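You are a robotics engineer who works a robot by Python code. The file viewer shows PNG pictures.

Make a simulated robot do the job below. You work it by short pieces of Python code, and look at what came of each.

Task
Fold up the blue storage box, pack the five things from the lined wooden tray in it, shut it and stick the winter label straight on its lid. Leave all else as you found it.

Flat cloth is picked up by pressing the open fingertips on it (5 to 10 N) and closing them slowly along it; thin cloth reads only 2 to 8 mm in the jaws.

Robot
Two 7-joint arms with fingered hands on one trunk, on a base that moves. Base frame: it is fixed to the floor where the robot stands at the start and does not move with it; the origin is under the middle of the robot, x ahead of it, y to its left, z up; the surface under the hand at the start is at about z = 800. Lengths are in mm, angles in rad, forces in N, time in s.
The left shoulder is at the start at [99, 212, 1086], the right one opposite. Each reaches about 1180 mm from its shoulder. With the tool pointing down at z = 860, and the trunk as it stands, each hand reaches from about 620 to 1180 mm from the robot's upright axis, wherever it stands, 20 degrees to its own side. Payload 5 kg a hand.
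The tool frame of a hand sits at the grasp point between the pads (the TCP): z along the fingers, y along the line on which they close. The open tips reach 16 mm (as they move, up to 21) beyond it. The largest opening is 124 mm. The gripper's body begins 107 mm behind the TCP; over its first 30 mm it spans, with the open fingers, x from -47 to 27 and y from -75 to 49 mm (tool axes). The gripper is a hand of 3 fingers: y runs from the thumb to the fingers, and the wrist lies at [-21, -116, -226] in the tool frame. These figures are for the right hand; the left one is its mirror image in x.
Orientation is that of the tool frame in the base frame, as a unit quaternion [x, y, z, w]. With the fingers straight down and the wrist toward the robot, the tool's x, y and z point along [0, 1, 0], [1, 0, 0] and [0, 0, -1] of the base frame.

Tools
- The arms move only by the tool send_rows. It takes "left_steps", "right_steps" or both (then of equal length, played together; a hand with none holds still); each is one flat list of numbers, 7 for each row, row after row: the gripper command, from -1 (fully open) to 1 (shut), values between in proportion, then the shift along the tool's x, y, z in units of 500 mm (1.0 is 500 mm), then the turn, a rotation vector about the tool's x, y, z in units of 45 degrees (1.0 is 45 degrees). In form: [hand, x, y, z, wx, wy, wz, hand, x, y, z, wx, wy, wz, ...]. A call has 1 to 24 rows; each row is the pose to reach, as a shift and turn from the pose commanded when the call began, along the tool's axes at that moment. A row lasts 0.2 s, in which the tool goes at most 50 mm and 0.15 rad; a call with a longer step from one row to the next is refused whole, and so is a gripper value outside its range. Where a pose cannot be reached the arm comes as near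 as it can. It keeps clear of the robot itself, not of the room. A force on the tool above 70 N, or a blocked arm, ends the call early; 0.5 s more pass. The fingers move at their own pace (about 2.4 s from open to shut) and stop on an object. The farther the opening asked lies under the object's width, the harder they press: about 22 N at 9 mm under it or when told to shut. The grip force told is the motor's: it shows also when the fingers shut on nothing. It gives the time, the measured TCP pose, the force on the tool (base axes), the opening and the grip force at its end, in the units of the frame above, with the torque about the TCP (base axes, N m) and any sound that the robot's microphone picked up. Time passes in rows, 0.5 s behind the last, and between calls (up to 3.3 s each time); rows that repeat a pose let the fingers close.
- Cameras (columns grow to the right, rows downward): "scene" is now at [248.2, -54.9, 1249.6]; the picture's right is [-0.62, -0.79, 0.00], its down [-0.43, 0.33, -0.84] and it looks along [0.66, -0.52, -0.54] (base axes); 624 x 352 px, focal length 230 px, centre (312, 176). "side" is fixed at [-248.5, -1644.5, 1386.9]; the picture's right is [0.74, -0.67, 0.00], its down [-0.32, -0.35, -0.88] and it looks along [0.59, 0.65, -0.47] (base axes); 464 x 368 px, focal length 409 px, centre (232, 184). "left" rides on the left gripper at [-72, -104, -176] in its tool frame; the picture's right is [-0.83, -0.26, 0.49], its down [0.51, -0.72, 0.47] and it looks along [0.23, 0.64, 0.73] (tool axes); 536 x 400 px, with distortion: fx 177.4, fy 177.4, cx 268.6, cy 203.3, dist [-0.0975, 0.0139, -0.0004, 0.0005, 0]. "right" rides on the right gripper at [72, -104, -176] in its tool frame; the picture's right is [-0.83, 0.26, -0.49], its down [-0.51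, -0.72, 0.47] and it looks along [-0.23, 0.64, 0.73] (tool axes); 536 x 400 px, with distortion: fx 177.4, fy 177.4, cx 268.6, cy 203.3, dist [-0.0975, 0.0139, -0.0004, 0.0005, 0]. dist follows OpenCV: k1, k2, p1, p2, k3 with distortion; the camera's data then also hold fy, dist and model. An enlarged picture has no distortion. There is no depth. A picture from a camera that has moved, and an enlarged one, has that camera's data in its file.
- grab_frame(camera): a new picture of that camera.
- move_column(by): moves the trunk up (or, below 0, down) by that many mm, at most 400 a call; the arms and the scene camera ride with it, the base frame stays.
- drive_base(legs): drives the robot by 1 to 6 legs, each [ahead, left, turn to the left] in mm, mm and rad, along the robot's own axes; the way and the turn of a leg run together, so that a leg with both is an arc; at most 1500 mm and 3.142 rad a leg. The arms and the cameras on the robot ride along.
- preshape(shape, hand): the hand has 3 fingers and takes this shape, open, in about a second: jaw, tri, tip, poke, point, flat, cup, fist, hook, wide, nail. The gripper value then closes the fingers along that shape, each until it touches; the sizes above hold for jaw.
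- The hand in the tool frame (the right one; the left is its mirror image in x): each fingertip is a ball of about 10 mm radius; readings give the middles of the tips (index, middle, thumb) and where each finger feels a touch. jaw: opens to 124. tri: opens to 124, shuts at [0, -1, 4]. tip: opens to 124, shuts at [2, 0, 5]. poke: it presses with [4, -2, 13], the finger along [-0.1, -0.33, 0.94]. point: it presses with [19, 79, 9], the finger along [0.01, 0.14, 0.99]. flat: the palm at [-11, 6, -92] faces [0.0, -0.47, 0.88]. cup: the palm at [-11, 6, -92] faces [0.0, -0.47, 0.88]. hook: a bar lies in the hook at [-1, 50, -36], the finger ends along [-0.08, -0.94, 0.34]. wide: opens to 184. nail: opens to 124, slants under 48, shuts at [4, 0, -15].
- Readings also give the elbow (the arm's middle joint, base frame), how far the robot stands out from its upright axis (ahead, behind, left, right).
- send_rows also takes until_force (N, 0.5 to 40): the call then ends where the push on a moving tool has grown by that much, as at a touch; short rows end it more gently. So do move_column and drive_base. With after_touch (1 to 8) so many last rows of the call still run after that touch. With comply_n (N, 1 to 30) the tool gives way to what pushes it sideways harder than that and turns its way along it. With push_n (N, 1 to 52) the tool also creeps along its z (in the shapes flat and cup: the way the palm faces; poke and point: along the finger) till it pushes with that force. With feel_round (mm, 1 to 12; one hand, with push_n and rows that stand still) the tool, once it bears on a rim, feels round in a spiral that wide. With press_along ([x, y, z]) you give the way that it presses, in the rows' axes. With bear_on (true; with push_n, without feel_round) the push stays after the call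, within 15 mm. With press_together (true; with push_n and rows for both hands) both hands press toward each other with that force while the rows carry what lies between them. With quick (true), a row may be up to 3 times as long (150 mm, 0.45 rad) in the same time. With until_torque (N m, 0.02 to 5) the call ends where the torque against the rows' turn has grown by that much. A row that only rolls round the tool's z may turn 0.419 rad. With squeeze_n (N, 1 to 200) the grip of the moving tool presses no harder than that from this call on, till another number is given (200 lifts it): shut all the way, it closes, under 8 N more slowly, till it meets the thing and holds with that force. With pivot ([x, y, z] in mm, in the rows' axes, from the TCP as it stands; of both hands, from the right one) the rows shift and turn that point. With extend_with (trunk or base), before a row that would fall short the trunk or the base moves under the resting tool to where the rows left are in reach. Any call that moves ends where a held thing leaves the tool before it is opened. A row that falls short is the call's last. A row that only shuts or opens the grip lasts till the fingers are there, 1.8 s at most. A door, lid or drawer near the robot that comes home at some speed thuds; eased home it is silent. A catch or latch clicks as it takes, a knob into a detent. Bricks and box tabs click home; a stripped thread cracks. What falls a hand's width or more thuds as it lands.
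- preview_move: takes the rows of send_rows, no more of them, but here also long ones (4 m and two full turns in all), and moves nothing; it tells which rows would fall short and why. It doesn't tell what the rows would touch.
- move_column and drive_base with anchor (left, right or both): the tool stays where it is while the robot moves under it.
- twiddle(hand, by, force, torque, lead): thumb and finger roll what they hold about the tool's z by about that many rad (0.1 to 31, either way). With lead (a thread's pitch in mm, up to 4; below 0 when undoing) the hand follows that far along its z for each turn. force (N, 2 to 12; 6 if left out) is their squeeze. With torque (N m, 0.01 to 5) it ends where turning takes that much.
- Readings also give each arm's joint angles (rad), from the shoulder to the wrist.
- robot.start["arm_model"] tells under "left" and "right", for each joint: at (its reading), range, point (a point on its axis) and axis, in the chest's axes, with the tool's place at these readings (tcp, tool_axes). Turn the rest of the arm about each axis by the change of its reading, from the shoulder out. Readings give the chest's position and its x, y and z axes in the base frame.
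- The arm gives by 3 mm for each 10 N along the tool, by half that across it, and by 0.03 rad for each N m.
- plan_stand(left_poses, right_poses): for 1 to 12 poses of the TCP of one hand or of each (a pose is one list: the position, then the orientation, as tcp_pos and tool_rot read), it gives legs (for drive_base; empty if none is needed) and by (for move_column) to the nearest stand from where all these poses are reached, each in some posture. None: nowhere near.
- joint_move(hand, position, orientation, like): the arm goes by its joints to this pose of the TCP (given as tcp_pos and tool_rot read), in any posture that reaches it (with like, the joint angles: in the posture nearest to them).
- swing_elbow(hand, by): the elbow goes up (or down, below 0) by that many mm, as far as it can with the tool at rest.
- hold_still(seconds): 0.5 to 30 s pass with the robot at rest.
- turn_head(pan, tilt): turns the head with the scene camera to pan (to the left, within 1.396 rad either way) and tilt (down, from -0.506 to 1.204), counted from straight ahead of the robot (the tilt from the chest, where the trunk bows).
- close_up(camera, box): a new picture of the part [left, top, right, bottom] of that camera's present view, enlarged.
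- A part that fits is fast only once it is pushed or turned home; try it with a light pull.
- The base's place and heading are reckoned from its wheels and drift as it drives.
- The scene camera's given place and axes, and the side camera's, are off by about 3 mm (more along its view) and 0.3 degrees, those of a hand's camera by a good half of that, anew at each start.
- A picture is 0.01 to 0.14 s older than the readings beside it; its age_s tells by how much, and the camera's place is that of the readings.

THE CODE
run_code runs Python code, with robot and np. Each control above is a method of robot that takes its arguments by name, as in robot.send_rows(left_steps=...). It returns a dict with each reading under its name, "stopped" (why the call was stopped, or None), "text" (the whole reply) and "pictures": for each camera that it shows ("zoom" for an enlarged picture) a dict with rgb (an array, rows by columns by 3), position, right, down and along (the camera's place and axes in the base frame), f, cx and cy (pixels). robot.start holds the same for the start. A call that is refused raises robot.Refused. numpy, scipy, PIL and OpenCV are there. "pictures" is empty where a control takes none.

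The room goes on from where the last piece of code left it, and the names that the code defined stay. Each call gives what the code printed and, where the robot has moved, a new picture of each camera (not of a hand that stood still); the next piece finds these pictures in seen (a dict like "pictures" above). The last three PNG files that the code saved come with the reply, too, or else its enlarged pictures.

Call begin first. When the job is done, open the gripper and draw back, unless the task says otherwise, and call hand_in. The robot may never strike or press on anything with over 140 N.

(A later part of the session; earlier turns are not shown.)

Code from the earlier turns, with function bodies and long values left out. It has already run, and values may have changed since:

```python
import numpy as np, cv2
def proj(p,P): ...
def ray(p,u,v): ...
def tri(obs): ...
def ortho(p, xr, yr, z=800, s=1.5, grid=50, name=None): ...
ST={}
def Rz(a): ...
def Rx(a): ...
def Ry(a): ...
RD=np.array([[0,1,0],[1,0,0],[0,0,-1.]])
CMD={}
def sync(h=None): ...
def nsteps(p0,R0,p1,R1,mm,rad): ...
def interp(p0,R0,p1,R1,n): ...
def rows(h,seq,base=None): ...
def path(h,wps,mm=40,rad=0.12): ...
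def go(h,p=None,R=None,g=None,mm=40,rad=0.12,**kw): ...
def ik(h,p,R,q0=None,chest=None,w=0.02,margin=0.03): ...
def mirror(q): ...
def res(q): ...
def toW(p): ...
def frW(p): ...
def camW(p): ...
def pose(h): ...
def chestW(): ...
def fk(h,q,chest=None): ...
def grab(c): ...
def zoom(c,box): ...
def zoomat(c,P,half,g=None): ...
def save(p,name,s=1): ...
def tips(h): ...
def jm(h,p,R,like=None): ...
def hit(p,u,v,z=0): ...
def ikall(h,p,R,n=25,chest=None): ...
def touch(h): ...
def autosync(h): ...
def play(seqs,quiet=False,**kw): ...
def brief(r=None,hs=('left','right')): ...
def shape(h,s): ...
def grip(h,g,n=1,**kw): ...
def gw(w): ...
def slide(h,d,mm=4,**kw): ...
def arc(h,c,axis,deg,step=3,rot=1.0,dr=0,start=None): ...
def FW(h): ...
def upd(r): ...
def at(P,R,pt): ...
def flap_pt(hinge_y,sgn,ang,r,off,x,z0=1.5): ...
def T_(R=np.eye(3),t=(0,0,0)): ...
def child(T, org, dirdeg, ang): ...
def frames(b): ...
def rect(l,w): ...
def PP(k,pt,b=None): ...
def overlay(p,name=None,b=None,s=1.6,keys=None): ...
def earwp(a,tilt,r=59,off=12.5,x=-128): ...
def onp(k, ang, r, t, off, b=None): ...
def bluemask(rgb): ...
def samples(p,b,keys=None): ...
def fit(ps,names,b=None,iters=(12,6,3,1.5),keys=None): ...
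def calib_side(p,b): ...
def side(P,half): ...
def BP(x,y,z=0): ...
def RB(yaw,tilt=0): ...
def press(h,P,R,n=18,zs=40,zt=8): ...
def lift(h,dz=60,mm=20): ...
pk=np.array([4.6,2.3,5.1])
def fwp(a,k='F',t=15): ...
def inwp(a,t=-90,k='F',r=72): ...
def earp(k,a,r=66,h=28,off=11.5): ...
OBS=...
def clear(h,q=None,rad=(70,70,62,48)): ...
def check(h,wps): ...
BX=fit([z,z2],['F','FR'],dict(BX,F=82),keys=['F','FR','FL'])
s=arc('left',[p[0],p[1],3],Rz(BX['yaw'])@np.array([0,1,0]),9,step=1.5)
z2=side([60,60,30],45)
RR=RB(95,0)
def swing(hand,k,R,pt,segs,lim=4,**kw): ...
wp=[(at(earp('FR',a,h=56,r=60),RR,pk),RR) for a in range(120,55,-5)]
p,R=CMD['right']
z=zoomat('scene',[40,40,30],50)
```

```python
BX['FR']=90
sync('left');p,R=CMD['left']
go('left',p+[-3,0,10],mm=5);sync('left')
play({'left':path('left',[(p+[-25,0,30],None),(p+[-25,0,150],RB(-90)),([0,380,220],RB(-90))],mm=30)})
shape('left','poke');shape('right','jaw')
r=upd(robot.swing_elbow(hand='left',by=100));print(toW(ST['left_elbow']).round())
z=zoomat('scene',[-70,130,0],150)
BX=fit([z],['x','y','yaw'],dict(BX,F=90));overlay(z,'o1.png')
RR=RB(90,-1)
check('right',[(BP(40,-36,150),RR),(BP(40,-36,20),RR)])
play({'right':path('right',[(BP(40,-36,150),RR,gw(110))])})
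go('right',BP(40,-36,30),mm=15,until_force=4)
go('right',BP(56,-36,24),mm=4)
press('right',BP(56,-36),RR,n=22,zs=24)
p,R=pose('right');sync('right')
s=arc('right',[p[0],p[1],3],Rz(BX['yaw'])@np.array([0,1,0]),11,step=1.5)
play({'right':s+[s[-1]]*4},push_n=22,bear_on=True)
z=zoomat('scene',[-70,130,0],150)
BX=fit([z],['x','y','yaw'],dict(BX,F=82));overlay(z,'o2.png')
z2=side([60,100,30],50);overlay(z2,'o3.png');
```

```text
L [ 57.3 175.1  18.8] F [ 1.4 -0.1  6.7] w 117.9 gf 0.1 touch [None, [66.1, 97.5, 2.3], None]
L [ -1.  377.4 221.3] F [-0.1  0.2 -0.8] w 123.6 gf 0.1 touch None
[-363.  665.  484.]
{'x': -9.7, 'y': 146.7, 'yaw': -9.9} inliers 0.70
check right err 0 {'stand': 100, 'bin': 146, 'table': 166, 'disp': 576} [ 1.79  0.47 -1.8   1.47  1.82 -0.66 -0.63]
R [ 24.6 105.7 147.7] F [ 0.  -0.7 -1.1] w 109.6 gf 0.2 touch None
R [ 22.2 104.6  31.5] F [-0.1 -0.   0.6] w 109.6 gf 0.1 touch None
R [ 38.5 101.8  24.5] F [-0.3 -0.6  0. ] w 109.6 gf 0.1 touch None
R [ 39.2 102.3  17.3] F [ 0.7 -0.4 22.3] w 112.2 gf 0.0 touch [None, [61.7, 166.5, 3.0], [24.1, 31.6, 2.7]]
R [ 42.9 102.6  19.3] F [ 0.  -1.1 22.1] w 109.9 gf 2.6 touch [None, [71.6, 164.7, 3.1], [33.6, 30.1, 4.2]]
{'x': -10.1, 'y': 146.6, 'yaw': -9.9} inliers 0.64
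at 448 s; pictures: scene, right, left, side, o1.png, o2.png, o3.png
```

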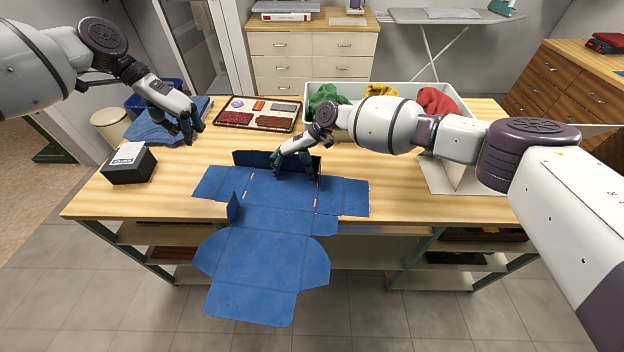

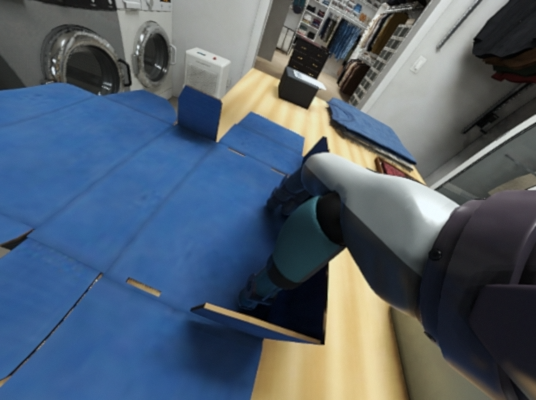

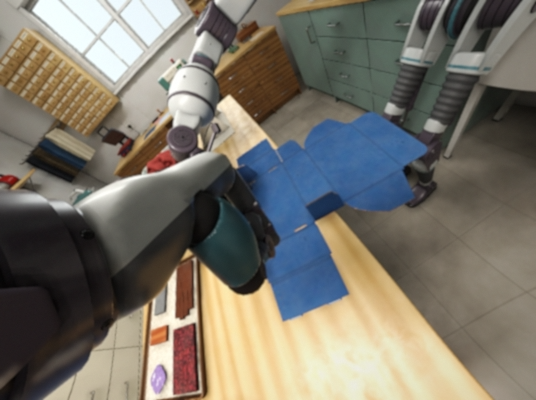

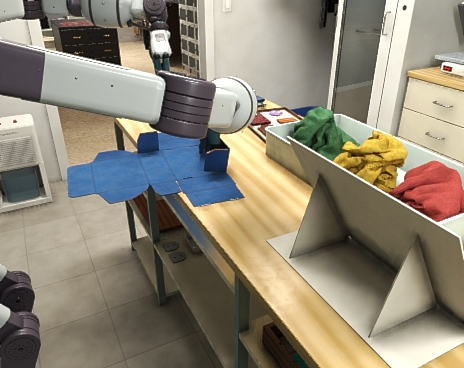

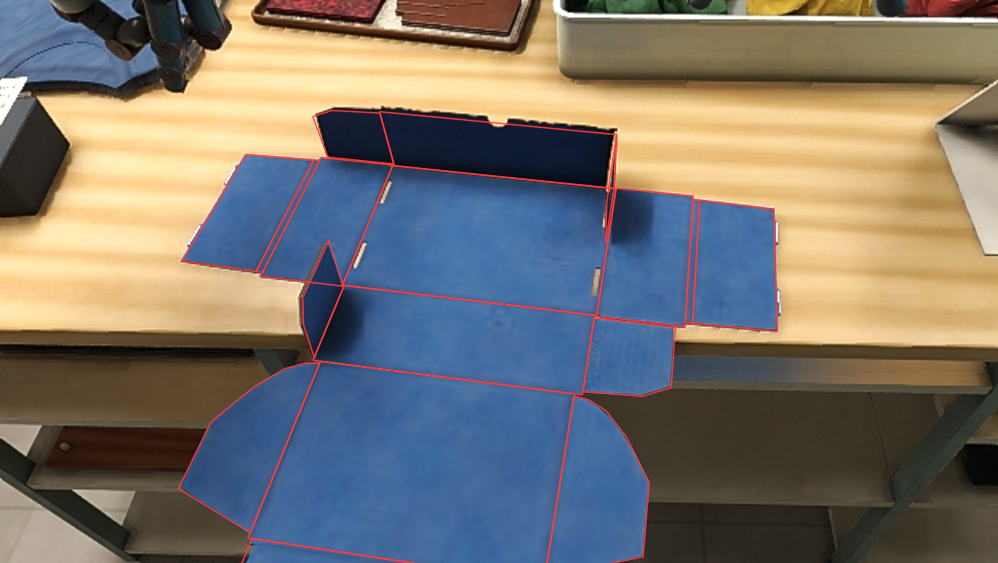

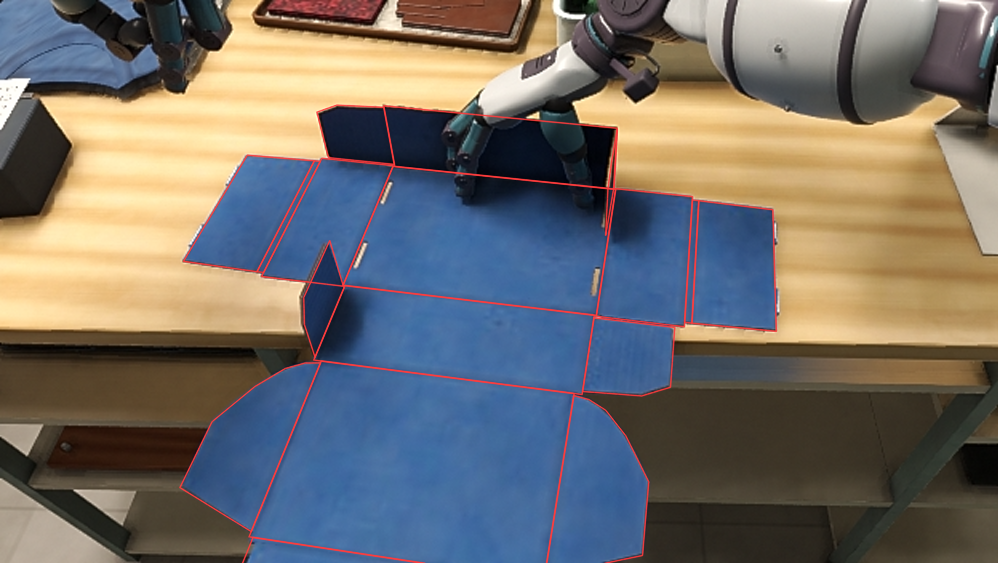

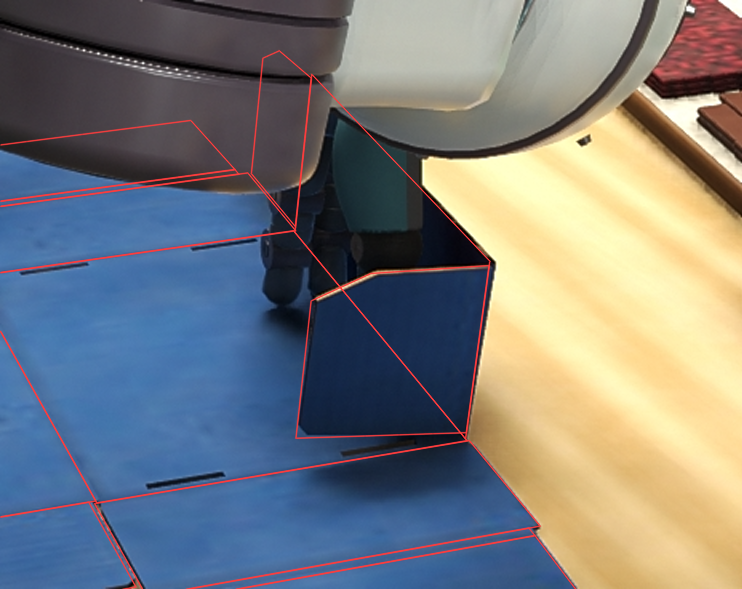

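```python
pkl=pk*[-1,1,1];RL=RB(-95,0)
p=at(earp('FL',-14,h=52,r=60),RL,pkl)
check('left',[(p+[0,0,110],RL),(p,RL)])
play({'left':path('left',[(p+[0,0,110],RL),(p,RL)],mm=25)})
ok=swing('left','FL',RL,pkl,[(-10,20)],h=52,r=60) and swing('left','FL',RL,pkl,[(24,50),(54,85),(88,123)],h=56,r=60)
if ok:
    wp=[(at(earp('FL',a,h=56,r=60),RL,pkl),RL) for a in range(120,55,-5)]
    play({'left':path('left',wp,mm=8)});sync('left');p,R=CMD['left']
    play({'left':path('left',[(p+[0,10,90],None),([0,400,240],RB(-90))],mm=30)})
z=zoomat('scene',[40,250,30],50);overlay(z,'o1.png',dict(BX,FL=90));
```

```text
check left err 0 {'stand': 707, 'bin': 285, 'table': 202, 'disp': 210} [ 1.78  0.6  -1.67  0.86  2.25 -1.34 -1.71]
L [138.2 307.9  54.4] F [ 0.7 -0.1 -0.7] w 0.1 gf 0.0 touch None
L [106.5 316.5  60.4] F [1.2 1.3 1.6] w 0.1 gf 0.0 touch [[88.3, 302.0, 79.7], None, None]
20 [1.12 0.2  1.05]
L [ 77.  308.3  68.3] F [1.  0.3 0.1] w 0.1 gf 0.0 touch [[64.1, 298.4, 79.6], None, None]
50 [0.43 0.41 0.02]
L [ 52.3 282.   72.8] F [-0.2  1.1  1. ] w 0.1 gf 0.1 touch [[43.6, 274.3, 84.3], None, None]
85 [0.03 0.82 0.77]
L [ 47.9 242.6  71.2] F [-0.4 -0.4  1.1] w 0.1 gf 0.1 touch [[44.4, 234.5, 81.0], None, None]
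123 [-1.12  0.5   0.62]
L [ 67.1 301.4  69.3] F [-0.6 -0.   0.3] w 0.1 gf 0.0 touch None
L [  3.1 401.4 239.6] F [-0.4  0.4 -0.2] w 0.1 gf 0.1 touch None
at 467 s; pictures: scene, left, side, o1.png
```

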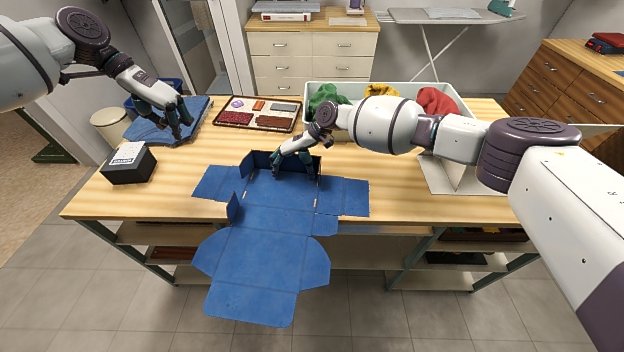

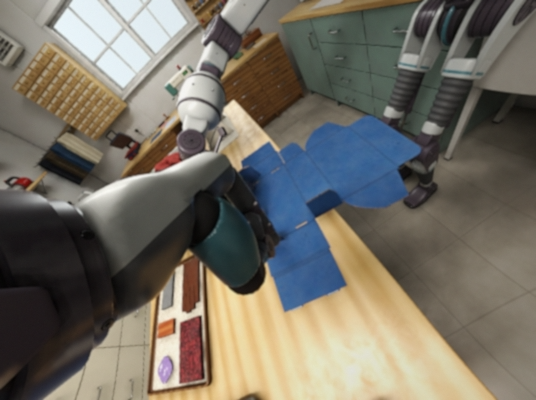

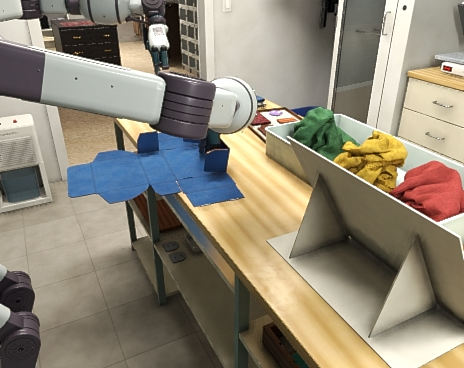

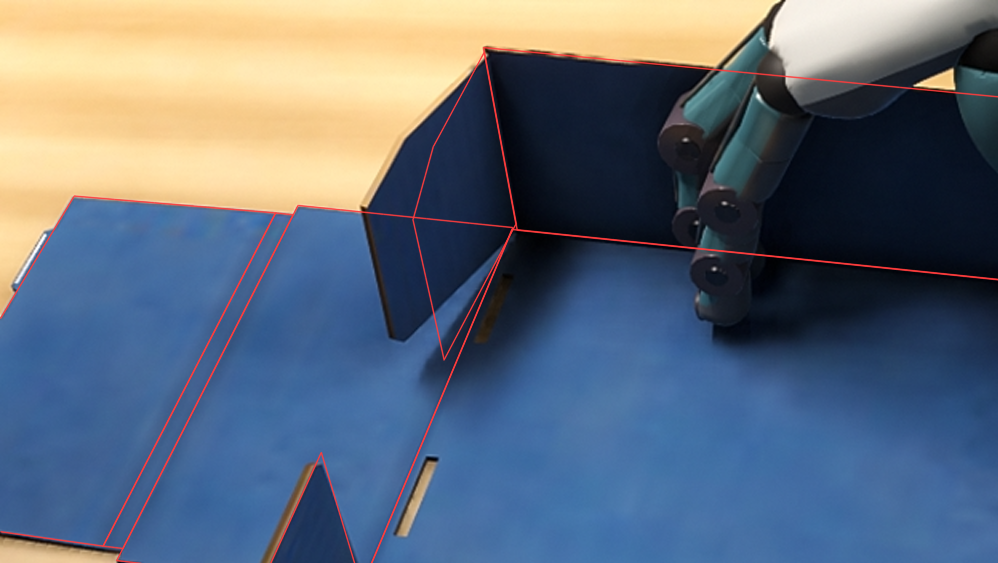

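```python
p=at(earp('FL',60,h=56,r=60),RL,pkl)
play({'left':path('left',[(p+[0,0,90],RL),(p,RL)],mm=25)})
ok=swing('left','FL',RL,pkl,[(64,120),(123,134)],h=56,r=60)
wp=[(at(earp('FL',a,h=56,r=60),RL,pkl),RL) for a in range(130,55,-5)]
play({'left':path('left',wp,mm=8)});sync('left');p,R=CMD['left']
play({'left':path('left',[(p+[0,10,90],None),([0,400,240],RB(-90))],mm=30)})
z=zoomat('scene',[40,250,30],50);overlay(z,'o1.png',dict(BX,FL=90));
```

```text
L [ 65.1 304.   68.6] F [-0.1  0.1 -0.7] w 0.1 gf 0.0 touch None
L [ 45.5 244.4  71.1] F [-0.2  1.3  0.1] w 0.1 gf 0.0 touch [[41.9, 229.2, 80.7], None, None]
120 [-0.45  0.6   0.15]
L [ 49.  231.5  70.4] F [-0.3 -0.2  0.3] w 0.1 gf 0.0 touch [[45.4, 212.9, 78.0], None, None]
134 [-0.25  0.85  0.43]
L [ 67.3 302.2  69.5] F [-0.7 -0.1  0.6] w 0.1 gf 0.0 touch None
L [ -1.3 400.9 240.1] F [-0.5 -0.7  0.6] w 0.1 gf 0.0 touch None
at 481 s; pictures: scene, left, side, o1.png
```

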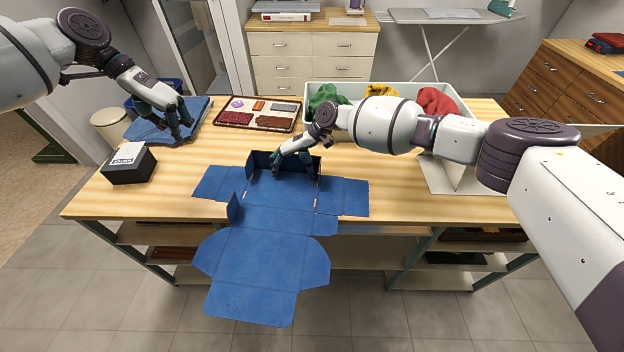

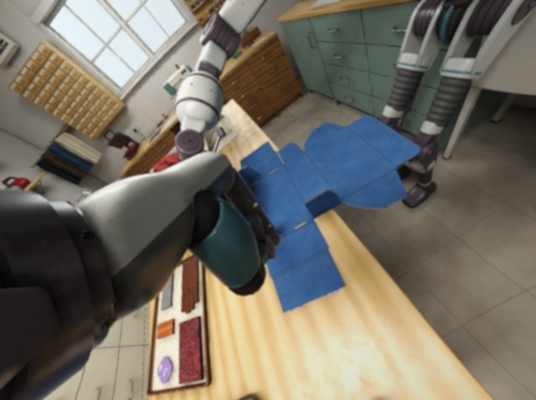

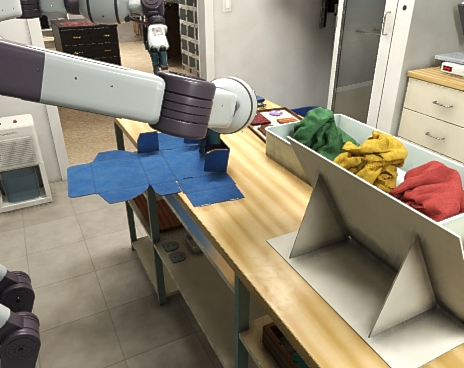

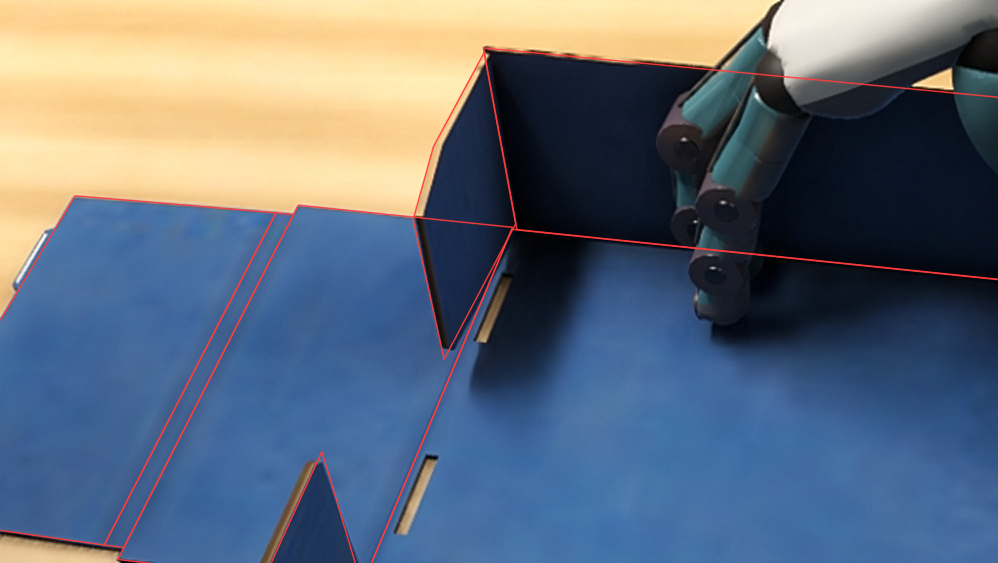

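```python
BX['FL']=90
RL=RB(-90,0)
def bl(a,off=-11.5,r=62,h=35): return (at(earp('BL',a,r=r,h=h,off=off),RL,pkl),RL)
p,_=bl(105)
play({'left':path('left',[(p+[0,0,100],RL),(p,RL)],mm=25)},until_force=4)
for a0,a1 in[(100,60),(55,30),(25,5)]:
    wp=[bl(a) for a in range(a0,a1-1,-5)]
    play({'left':path('left',wp,mm=8)+[wp[-1]]*4});print(a1,FW('left').round(2))
slide('left',[0,0,-10],mm=2,until_force=5)
upd(robot.hold_still(seconds=3))
sync('left')
wp=[bl(a) for a in range(10,76,5)]
play({'left':path('left',wp,mm=8)});lift('left',100)
z=zoomat('scene',[-100,290,30],50);overlay(z,'o1.png',dict(BX,BL=30));
```

```text
L [-104.9  265.6   63.2] F [0.1 0.5 0.2] w 0.1 gf 0.1 touch None
L [-94.7 313.3  65.5] F [-0.2 -0.5  0.4] w 0.1 gf 0.0 touch None
60 [ 0.08 -0.17  0.04]
L [-90.9 340.7  48. ] F [ 0.4 -0.3  0.2] w 0.1 gf 0.0 touch None
30 [0.08 0.15 0.39]
L [-88.7 352.2  23.7] F [-0.4 -0.4  0.6] w 0.1 gf 0.0 touch None
5 [ 0.05 -0.17 -0.02]
STOPPED: stopped in row 5 (left hand): the force on the tool changed by as much as was asked; the commanded pose now lies on the row's line, as far along as the tool got
L [-90.6 351.8  18.3] F [-0.9 -0.2  1.1] w 0.1 gf 0.1 touch [[-99.1, 348.9, 3.3], None, None]
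L [-99.1 298.4  72.1] F [ 1.   0.8 -0.3] w 0.1 gf 0.1 touch None
L [-98.7 297.9 172.6] F [0.1 0.4 0.1] w 0.1 gf 0.0 touch None
at 510 s; pictures: scene, left, side, o1.png
```

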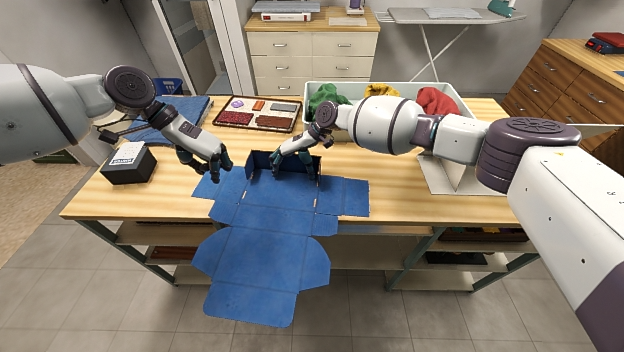

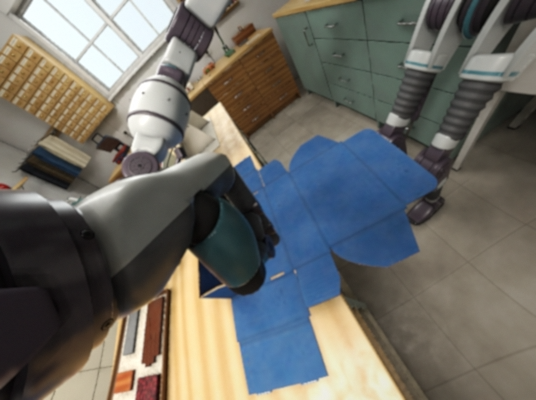

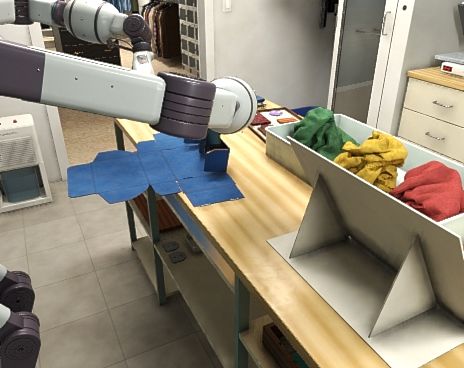

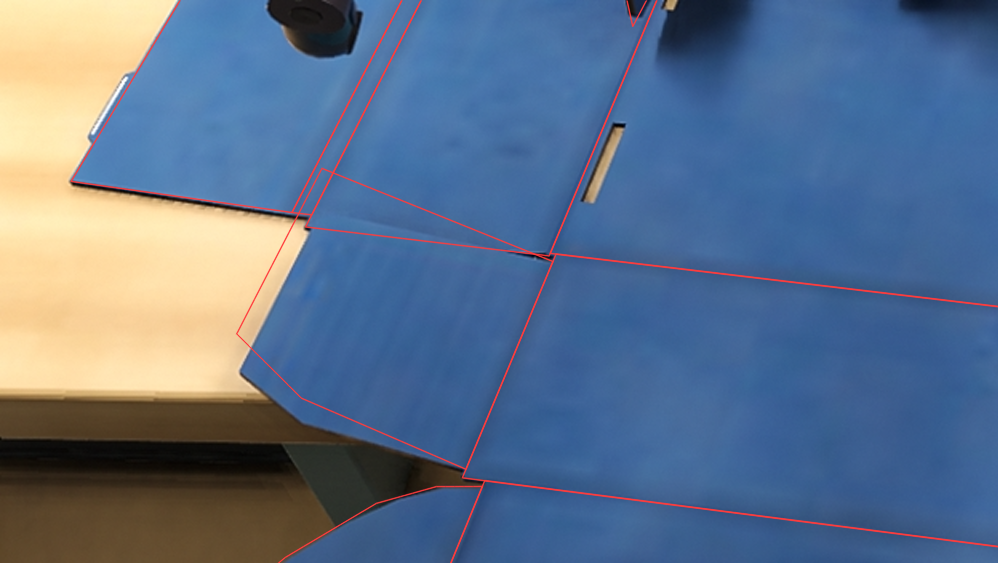

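```python
BX['BL']=12
P=PP('lid',(110,-70,0));print(P)
RL=RB(-90,0)
check('left',[(at(P+[0,0,120],RL,pkl),RL),(at(P+[0,0,-10],RL,pkl),RL)])
play({'left':path('left',[(at(P+[0,0,120],RL,pkl),RL),(at(P+[0,0,16],RL,pkl),RL)],mm=25)})
for dz in (6,0,-8,-16):
    r=play({'left':path('left',[(at(P+[0,0,dz],RL,pkl),RL)],mm=2)},until_force=2.5)
    play({'left':[CMD['left']]*4},quiet=True);print(dz,FW('left').round(2))
    if r['stopped']: break
z2=side([-250,130,0],70);overlay(z2,'o3.png');
lift('left',80)
```

```text
[-270.51380387  262.93274309    1.8       ]
check left err 0 {'stand': 688, 'bin': 445, 'table': 166, 'disp': 302} [ 1.72  1.22 -1.92  2.15  1.75 -0.7  -1.05]
L [-266.6  262.4   23.4] F [-0.5 -0.3 -0.3] w 0.1 gf 0.1 touch None
L [-264.8  265.    13.2] F [0.5 0.3 0.8] w 0.1 gf 0.1 touch [[-273.9, 260.3, -1.5], None, None]
6 [-0.06  0.15  0.03]
L [-267.   265.1    5.1] F [-0.5  0.2  1.2] w 0.1 gf 0.0 touch [[-276.1, 261.6, -9.9], None, None]
0 [ 0.02 -0.26  0.4 ]
L [-267.1  265.3   -1.3] F [-0.2  1.2  1.4] w 0.1 gf 0.2 touch [[-265.2, 259.8, -14.2], None, None]
-8 [0.12 0.2  0.94]
L [-266.3  267.5  -10. ] F [-0.4 -0.8  1.4] w 0.1 gf 0.1 touch [[-264.4, 266.0, -22.5], None, None]
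-16 [-0.11  0.63  1.67]
L [-266.1  267.4   71.4] F [ 0.5 -0.7 -1.1] w 0.1 gf 0.0 touch None
at 525 s; pictures: scene, left, side, o3.png
```

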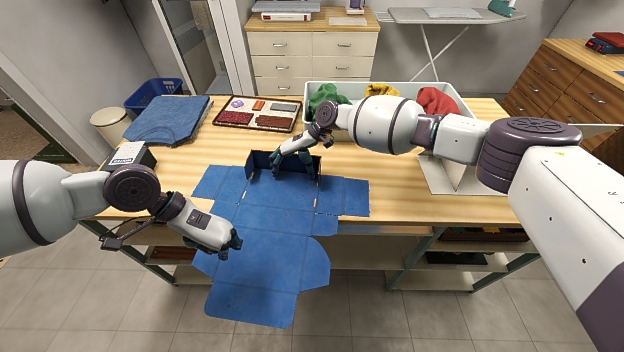

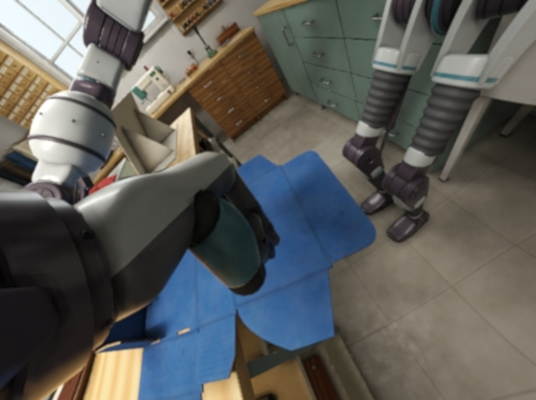

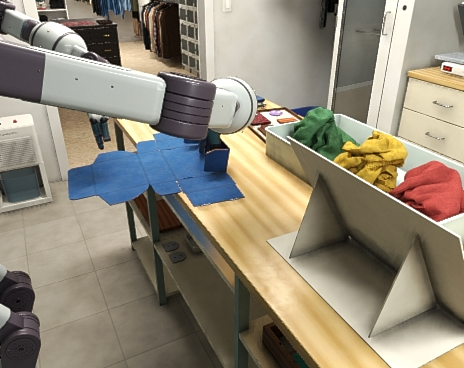

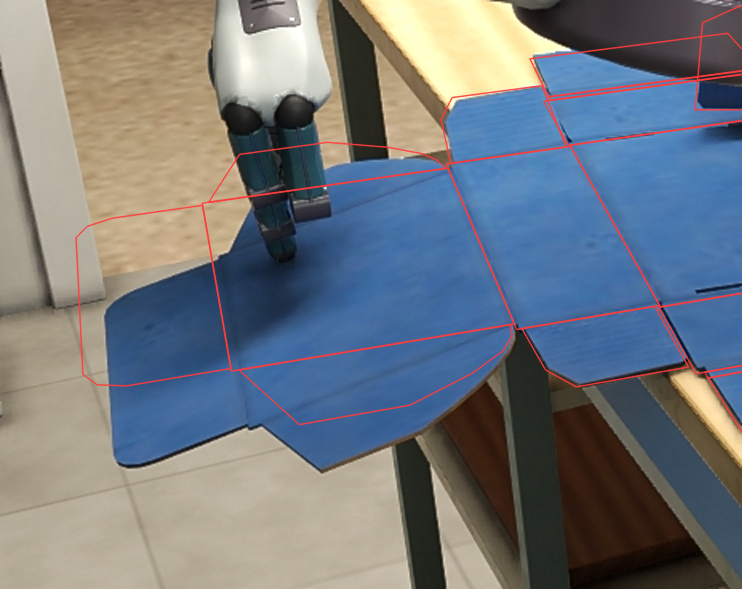

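```python
sync('right');p,R=CMD['right']
go('right',p+[-3,0,14],mm=5);sync('right')
play({'right':path('right',[(p+[-25,0,30],None),(p+[-25,0,150],RB(90)),([-100,-120,260],RB(60))],mm=30)})
go('left',[-100,380,220],RB(-90))
shape('left','jaw');shape('right','flat')
z=zoomat('scene',[-70,130,0],150)
BX=fit([z],['x','y','yaw'],dict(BX,F=88));overlay(z,'o1.png')
RL=RB(-90,-1)
play({'left':path('left',[(BP(46,5,150),RL)])})
go('left',BP(46,5,30),mm=15,until_force=4)
press('left',BP(46,5),RL,n=25,zs=28)
print(ST['right_fingertips'])
ft=np.array(ST['right_fingertips'][1])
def RF(e,yaw=25): return RB(yaw,-(e+28))
for a,e in[(-8,35),(45,20),(90,0),(128,-20)]:
    P=onp('B',a,72,20,11.5);R=RF(e);o=ikall('right',at(P,R,ft),R,16);print(a,P.round(),len(o))
    for m,q,el in o[:3]: print('  ',round(m,2),q.round(2),el.round(),fk('right',q)[2][5].round())
```

```text
R [ 39.2 102.7  22.1] F [ 0.4 -0.8  4.9] w 109.5 gf 0.0 touch [None, [69.2, 165.1, 4.2], None]
R [ -97.6 -122.5  257.3] F [-0.5 -0.3 -1.1] w 109.8 gf 0.0 touch None
L [-100.1  378.8  217.8] F [-0.   0.7 -0.7] w 0.1 gf 0.1 touch None
{'x': -10.1, 'y': 146.3, 'yaw': -9.8} inliers 0.71
L [ 37.4 142.7 148.6] F [ 0.1 -0.4  0.3] w 119.7 gf 0.1 touch None
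L [ 35.7 142.3  32.1] F [ 0.3 -0.  -0.5] w 119.7 gf 0.0 touch None
L [ 36.5 144.7  16.1] F [-3.4  4.8 25.3] w 116.4 gf 0.0 touch [None, [34.7, 68.5, 2.2], [50.0, 216.7, 2.9]]
[[16.3, 120.0, -30.4], [-15.1, 127.0, -17.9], [51.9, 68.9, -57.3]]
-8 [-164.  152.  -20.] 4
   0.55 [ 0.12  0.15 -0.68  1.6   0.68  0.61 -0.73] [-769. -192.   16.] [-447.   69. -142.]
   0.22 [ 1.23  0.24 -2.3   1.6  -1.06 -1.79  2.19] [-331. -249.  144.] [-447.   69. -142.]
   0.08 [ 1.34  0.13 -2.48  1.6   2.26  1.92 -0.86] [-293. -202.  174.] [-447.   69. -142.]
45 [-153.  151.   45.] 7
   0.51 [ 0.62  0.53 -1.38  2.   -1.19 -1.08  1.59] [-566. -364.   62.] [-457.   62.    3.]
   0.51 [ 0.36  0.45 -1.07  2.    1.86  0.82 -1.66] [-669. -326.   35.] [-457.   61.    3.]
   0.51 [ 0.33  0.44 -1.05  2.    1.85  0.8  -1.67] [-678. -321.   34.] [-457.   61.    3.]
90 [-106.  143.   74.] 5
   0.27 [ 1.71  0.35 -2.27  2.24 -0.24 -1.63  2.05] [-225. -300.  338.] [-405.   55.  143.]
   0.27 [ 0.74  0.54 -1.26  2.24 -0.53 -1.24  1.15] [-516. -369.   79.] [-405.   55.  143.]
   0.27 [ 0.04 -0.03 -0.53  2.24 -0.36 -0.8   0.15] [-799. -110.   24.] [-405.   55.  143.]
128 [-60. 135.  66.] 8
   0.27 [ 1.4   0.56 -1.63  2.24  0.19 -1.46  1.43] [-311. -385.  249.] [-318.   58.  237.]
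   0.27 [ 1.96  0.38 -2.2   2.24  0.31 -1.31  1.98] [-208. -314.  452.] [-318.   58.  237.]
   0.19 [ 2.13  0.24 -2.38  2.24  0.34 -1.24  2.21] [-191. -252.  528.] [-318.   58.  237.]
at 547 s; pictures: scene, right, left, side, o1.png
```

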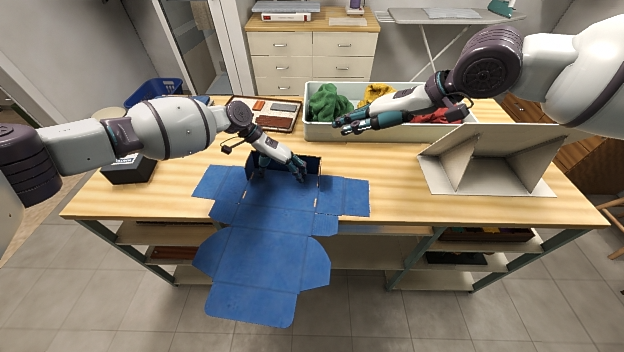

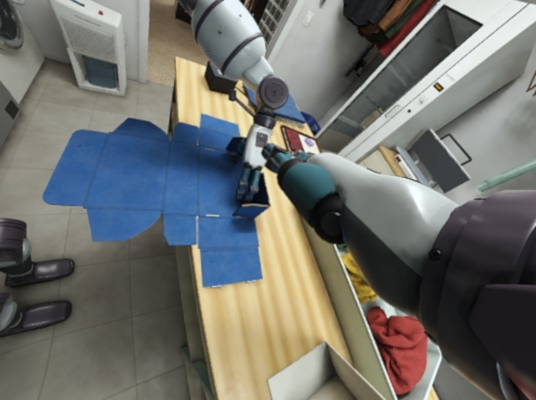

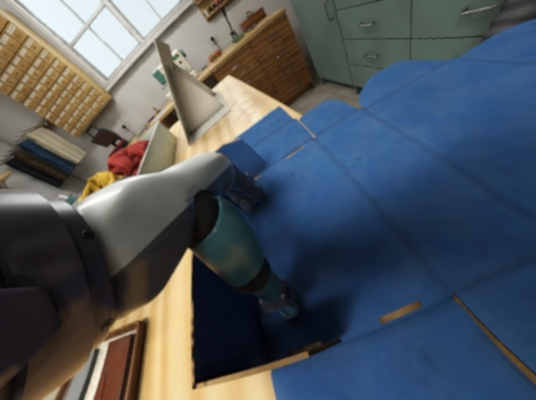

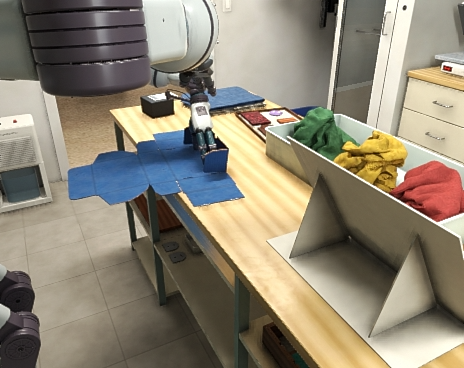

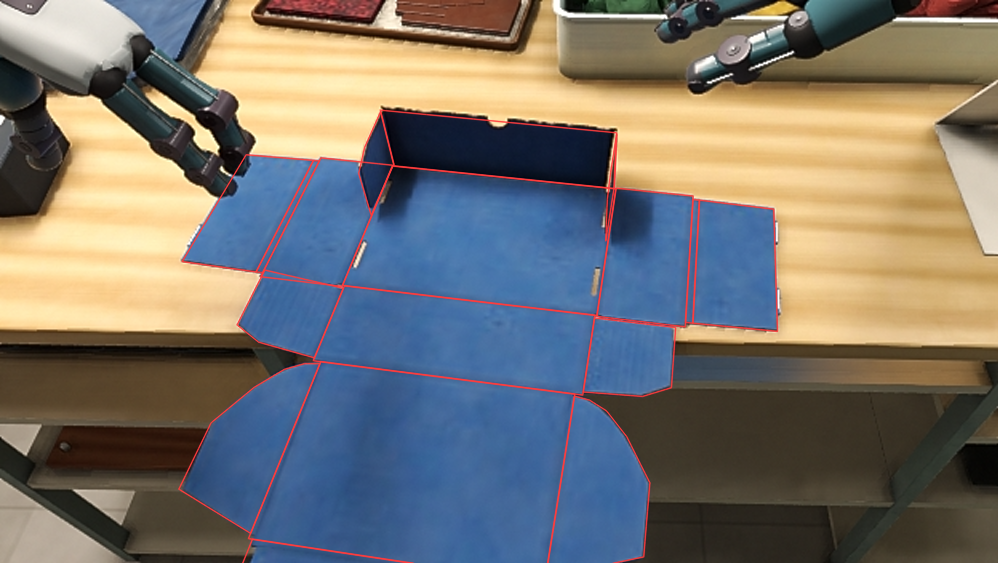

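```python
lift('left',25)
RL=Rz(BX['yaw'])@Ry(12)@Rz(-90)@RD@Rx(-1)
press('left',BP(2,0),RL,n=26,zs=32)
def RF(e,yaw=50): return RB(yaw,-(e+28))
def bw(a,e=None,r=72,t=15,off=11.5):
    e=np.interp(a,[0,45,90,128],[32,18,0,-18]) if e is None else e
    R=RF(e);return (at(onp('B',a,r,t,off),R,ft),R)
R1=RF(0);R2=RF(32)
wps=[(at([-200,-130,130],R1,ft),R1),(at([-215,-110,-45],R2,ft),R2),(at([-190,120,-45],R2,ft),R2),bw(-10)]
check('right',wps+[bw(a) for a in(20,45,70,90,128)])
q=np.array(ST['right_joint angles'])
for s in wps+[bw(a) for a in(45,90,128)]:
    q,ep,er=ik('right',s[0],s[1],q);pts=fk('right',q)[2];print(q.round(2),pts[3].round(),pts[5].round())
pv=robot.preview_move(right_steps=rows('right',wps+[bw(a) for a in(20,45,70,90,128)]));print(pv['text'])
```

```text
L [ 36.9 145.1  27.4] F [-0.4 -0.9 -0.1] w 119.9 gf 0.0 touch None
L [ -7.2 145.2  17.7] F [ 4.2  5.9 26.2] w 115.1 gf 0.0 touch [None, [-1.8, 67.7, 2.4], [9.1, 222.9, 1.6]]
check right err 0 {'stand': 179, 'bin': 426, 'table': 173, 'disp': 642} [ 1.79  0.72 -2.01  2.21  0.24 -0.83  1.35]
[ 1.75  1.58 -2.23  2.39 -1.08 -0.29  2.07] [-653. -627.  452.] [-434. -336.  199.]
[ 1.23  0.89 -2.28  1.62 -1.8  -1.36  2.71] [-449. -510.  244.] [-441. -309. -151.]
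[ 1.16  0.58 -2.13  1.65 -1.57 -1.23  2.41] [-395. -393.  161.] [-416.  -79. -151.]
[ 1.19  0.54 -2.09  1.66 -1.5  -1.18  2.36] [-377. -376.  163.] [-388.  -42. -128.]
[ 1.32  0.7  -2.06  2.04 -1.12 -0.98  2.02] [-370. -441.  230.] [-391.  -55.   14.]
[ 1.6   0.75 -2.07  2.23 -0.46 -0.88  1.7 ] [-329. -462.  325.] [-340.  -59.  143.]
[ 1.92  0.67 -2.16  2.21  0.17 -0.8   1.51] [-274. -434.  437.] [-265.  -43.  228.]
every row is in reach
right fingertips at the last pose, as now bent (base frame): [[426.0, -574.0, 877.0], [447.0, -598.0, 863.0], [361.0, -569.0, 896.0]]
at 555 s; pictures: scene, left, side
```

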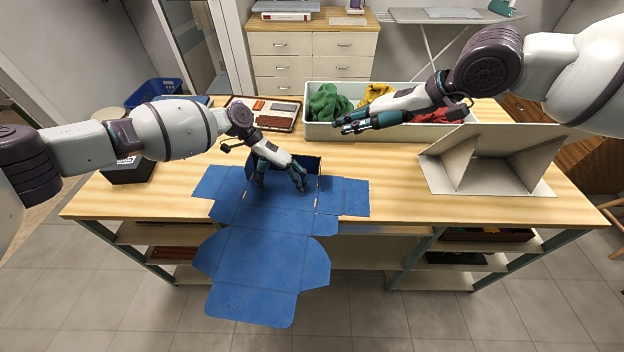

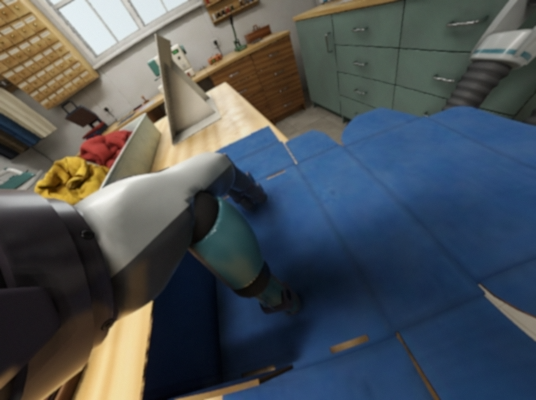

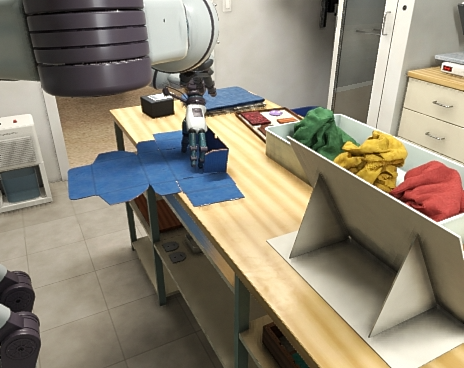

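```python
play({'right':path('right',wps[:1],mm=35)});print(clear('right'),toW(ST['right_elbow']).round())
play({'right':path('right',wps[1:2],mm=30)});print(clear('right'),toW(ST['right_elbow']).round())
play({'right':path('right',wps[2:],mm=25)});print(clear('right'),toW(ST['right_elbow']).round(),tips('right').round())
```

```text
R [-288.7 -184.4   57.3] F [ 1.1 -0.7 -0.3] w 0.1 gf 0.0 touch None
{'stand': 313, 'bin': 592, 'table': 284, 'disp': 963} [-652. -629.  453.]
R [-259.7 -128.5 -164.8] F [ 0.9  0.2 -0.1] w 0.1 gf 0.1 touch None
{'stand': 337, 'bin': 613, 'table': 240, 'disp': 940} [-498. -526.  229.]
R [-209.6  138.1 -142.5] F [-0.6 -0.2 -0.5] w 0.1 gf 0.2 touch None
{'stand': 301, 'bin': 560, 'table': 186, 'disp': 692} [-425. -393.  135.] [[-194.  173.  -24.]
 [-162.  157.  -24.]
 [-254.  168.  -54.]]
at 568 s; pictures: scene, right, side
```

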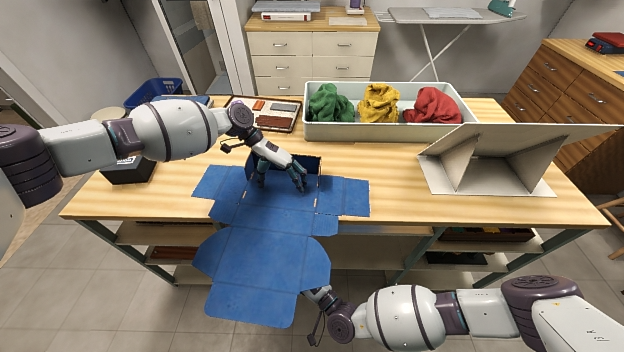

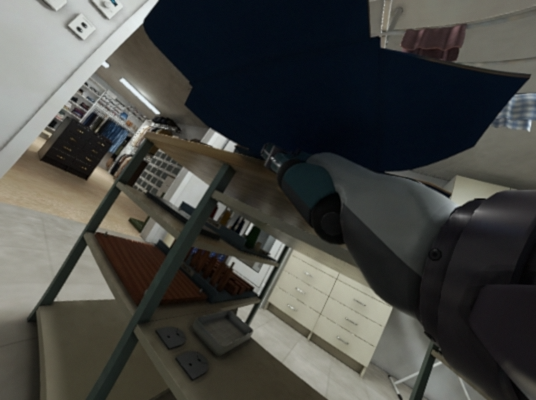

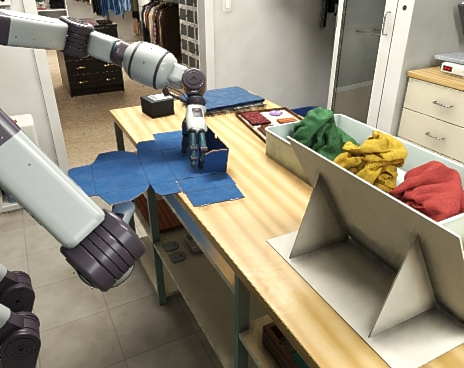

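```python
for a0,a1 in[(-6,15),(18,45),(48,70),(73,91)]:
    wp=[bw(a) for a in np.linspace(a0,a1,int((a1-a0)/3)+1)]
    r=play({'right':path('right',wp,mm=12)+[wp[-1]]*4});print(a1,FW('right').round(2),FW('left').round(1),tips('right')[1].round())
    if np.linalg.norm(FW('right'))>9 or r['stopped']: break
z2=side([-80,130,120],90);overlay(z2,'o3.png',dict(BX,B=90));
```

```text
R [-219.   131.2 -107.8] F [-1.3 -0.9 -4. ] w 0.1 gf 0.0 touch [None, [-157.7, 155.8, 23.3], None]
15 [ 0.2  -0.11 -4.47] [ 2.7  2.  27. ] [-168.  154.   16.]
R [-219.9  117.7  -60.4] F [-2.8 -1.1 -0.7] w 0.1 gf 0.1 touch [None, [-145.2, 154.3, 59.4], None]
45 [-2.2  -0.66 -3.46] [ 2.9  1.8 26.2] [-154.  155.   53.]
R [-210.6  102.   -23.7] F [-3.8 -2.1 -1.7] w 0.1 gf 0.1 touch [None, [-120.2, 150.7, 78.8], None]
70 [-3.96 -1.74 -1.4 ] [ 3.6  2.3 25.6] [-132.  150.   74.]
R [-194.4   88.9   -2.6] F [-2.9 -1.1 -2. ] w 0.1 gf 0.0 touch [None, [-93.9, 147.9, 83.9], None]
91 [-2.58 -0.73 -1.86] [ 2.8  2.3 26. ] [-106.  146.   80.]
at 584 s; pictures: scene, right, left, side, o3.png
```

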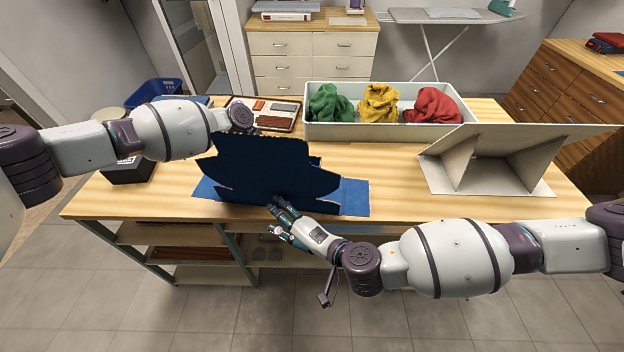

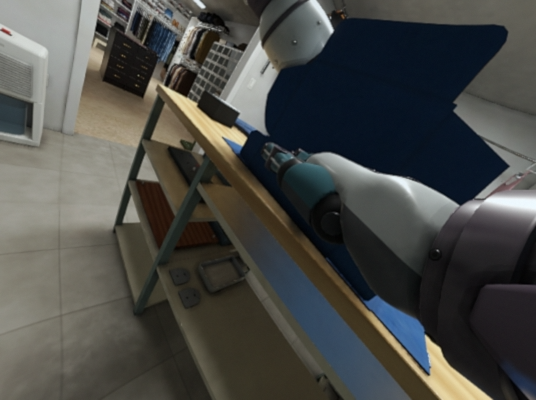

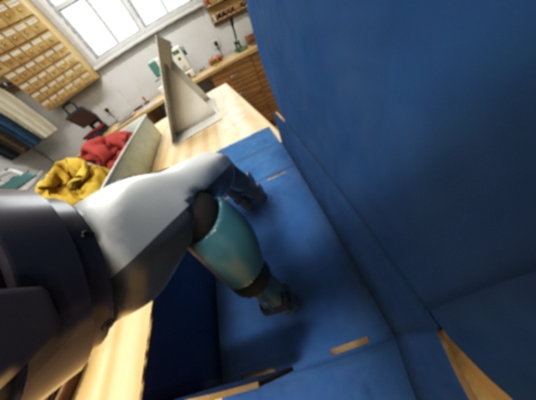

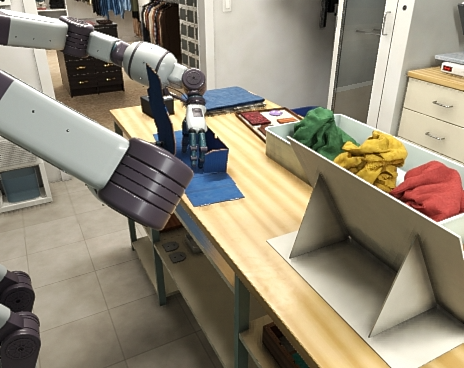

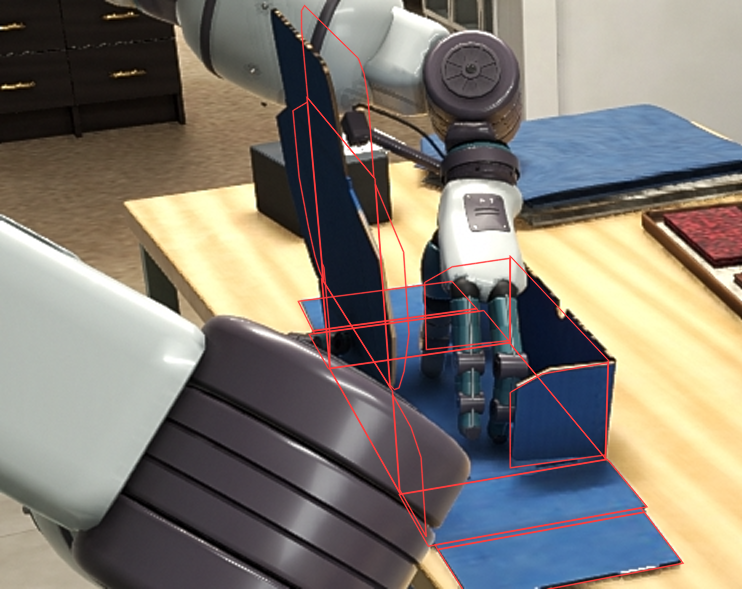

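```python
wp=[bw(a,r=66) for a in range(88,25,-4)]
play({'right':path('right',wp,mm=12)})
lift('left',130)
go('left',[120,330,230],RB(-100))
shape('left','poke')
z=zoomat('scene',[-70,130,0],150)
z2=side([-80,130,100],90)
BX=fit([z],['x','y','yaw'],dict(BX,B=45),keys=['L','L2','R','R2','F'])
BX=fit([z,z2],['B','lid'],dict(BX,B=45,lid=-3),keys=['lid','tuck','DL','DR','BL','BR'])
overlay(z,'o1.png');overlay(z2,'o3.png');
```

```text
R [-216.6  125.1  -87.8] F [0.3 0.9 0.4] w 0.1 gf 0.1 touch None
L [-10.6 143.  134.7] F [ 0.2  0.7 -0.4] w 114.8 gf 0.1 touch None
L [120.1 330.4 230.3] F [ 0.4 -0.1 -0.4] w 114.8 gf 0.1 touch None
{'x': -10.0, 'y': 147.0, 'yaw': -9.8} inliers 0.88
{'B': 55.6, 'lid': -3.5} inliers 0.76
at 597 s; pictures: scene, right, left, side, o1.png, o3.png
```

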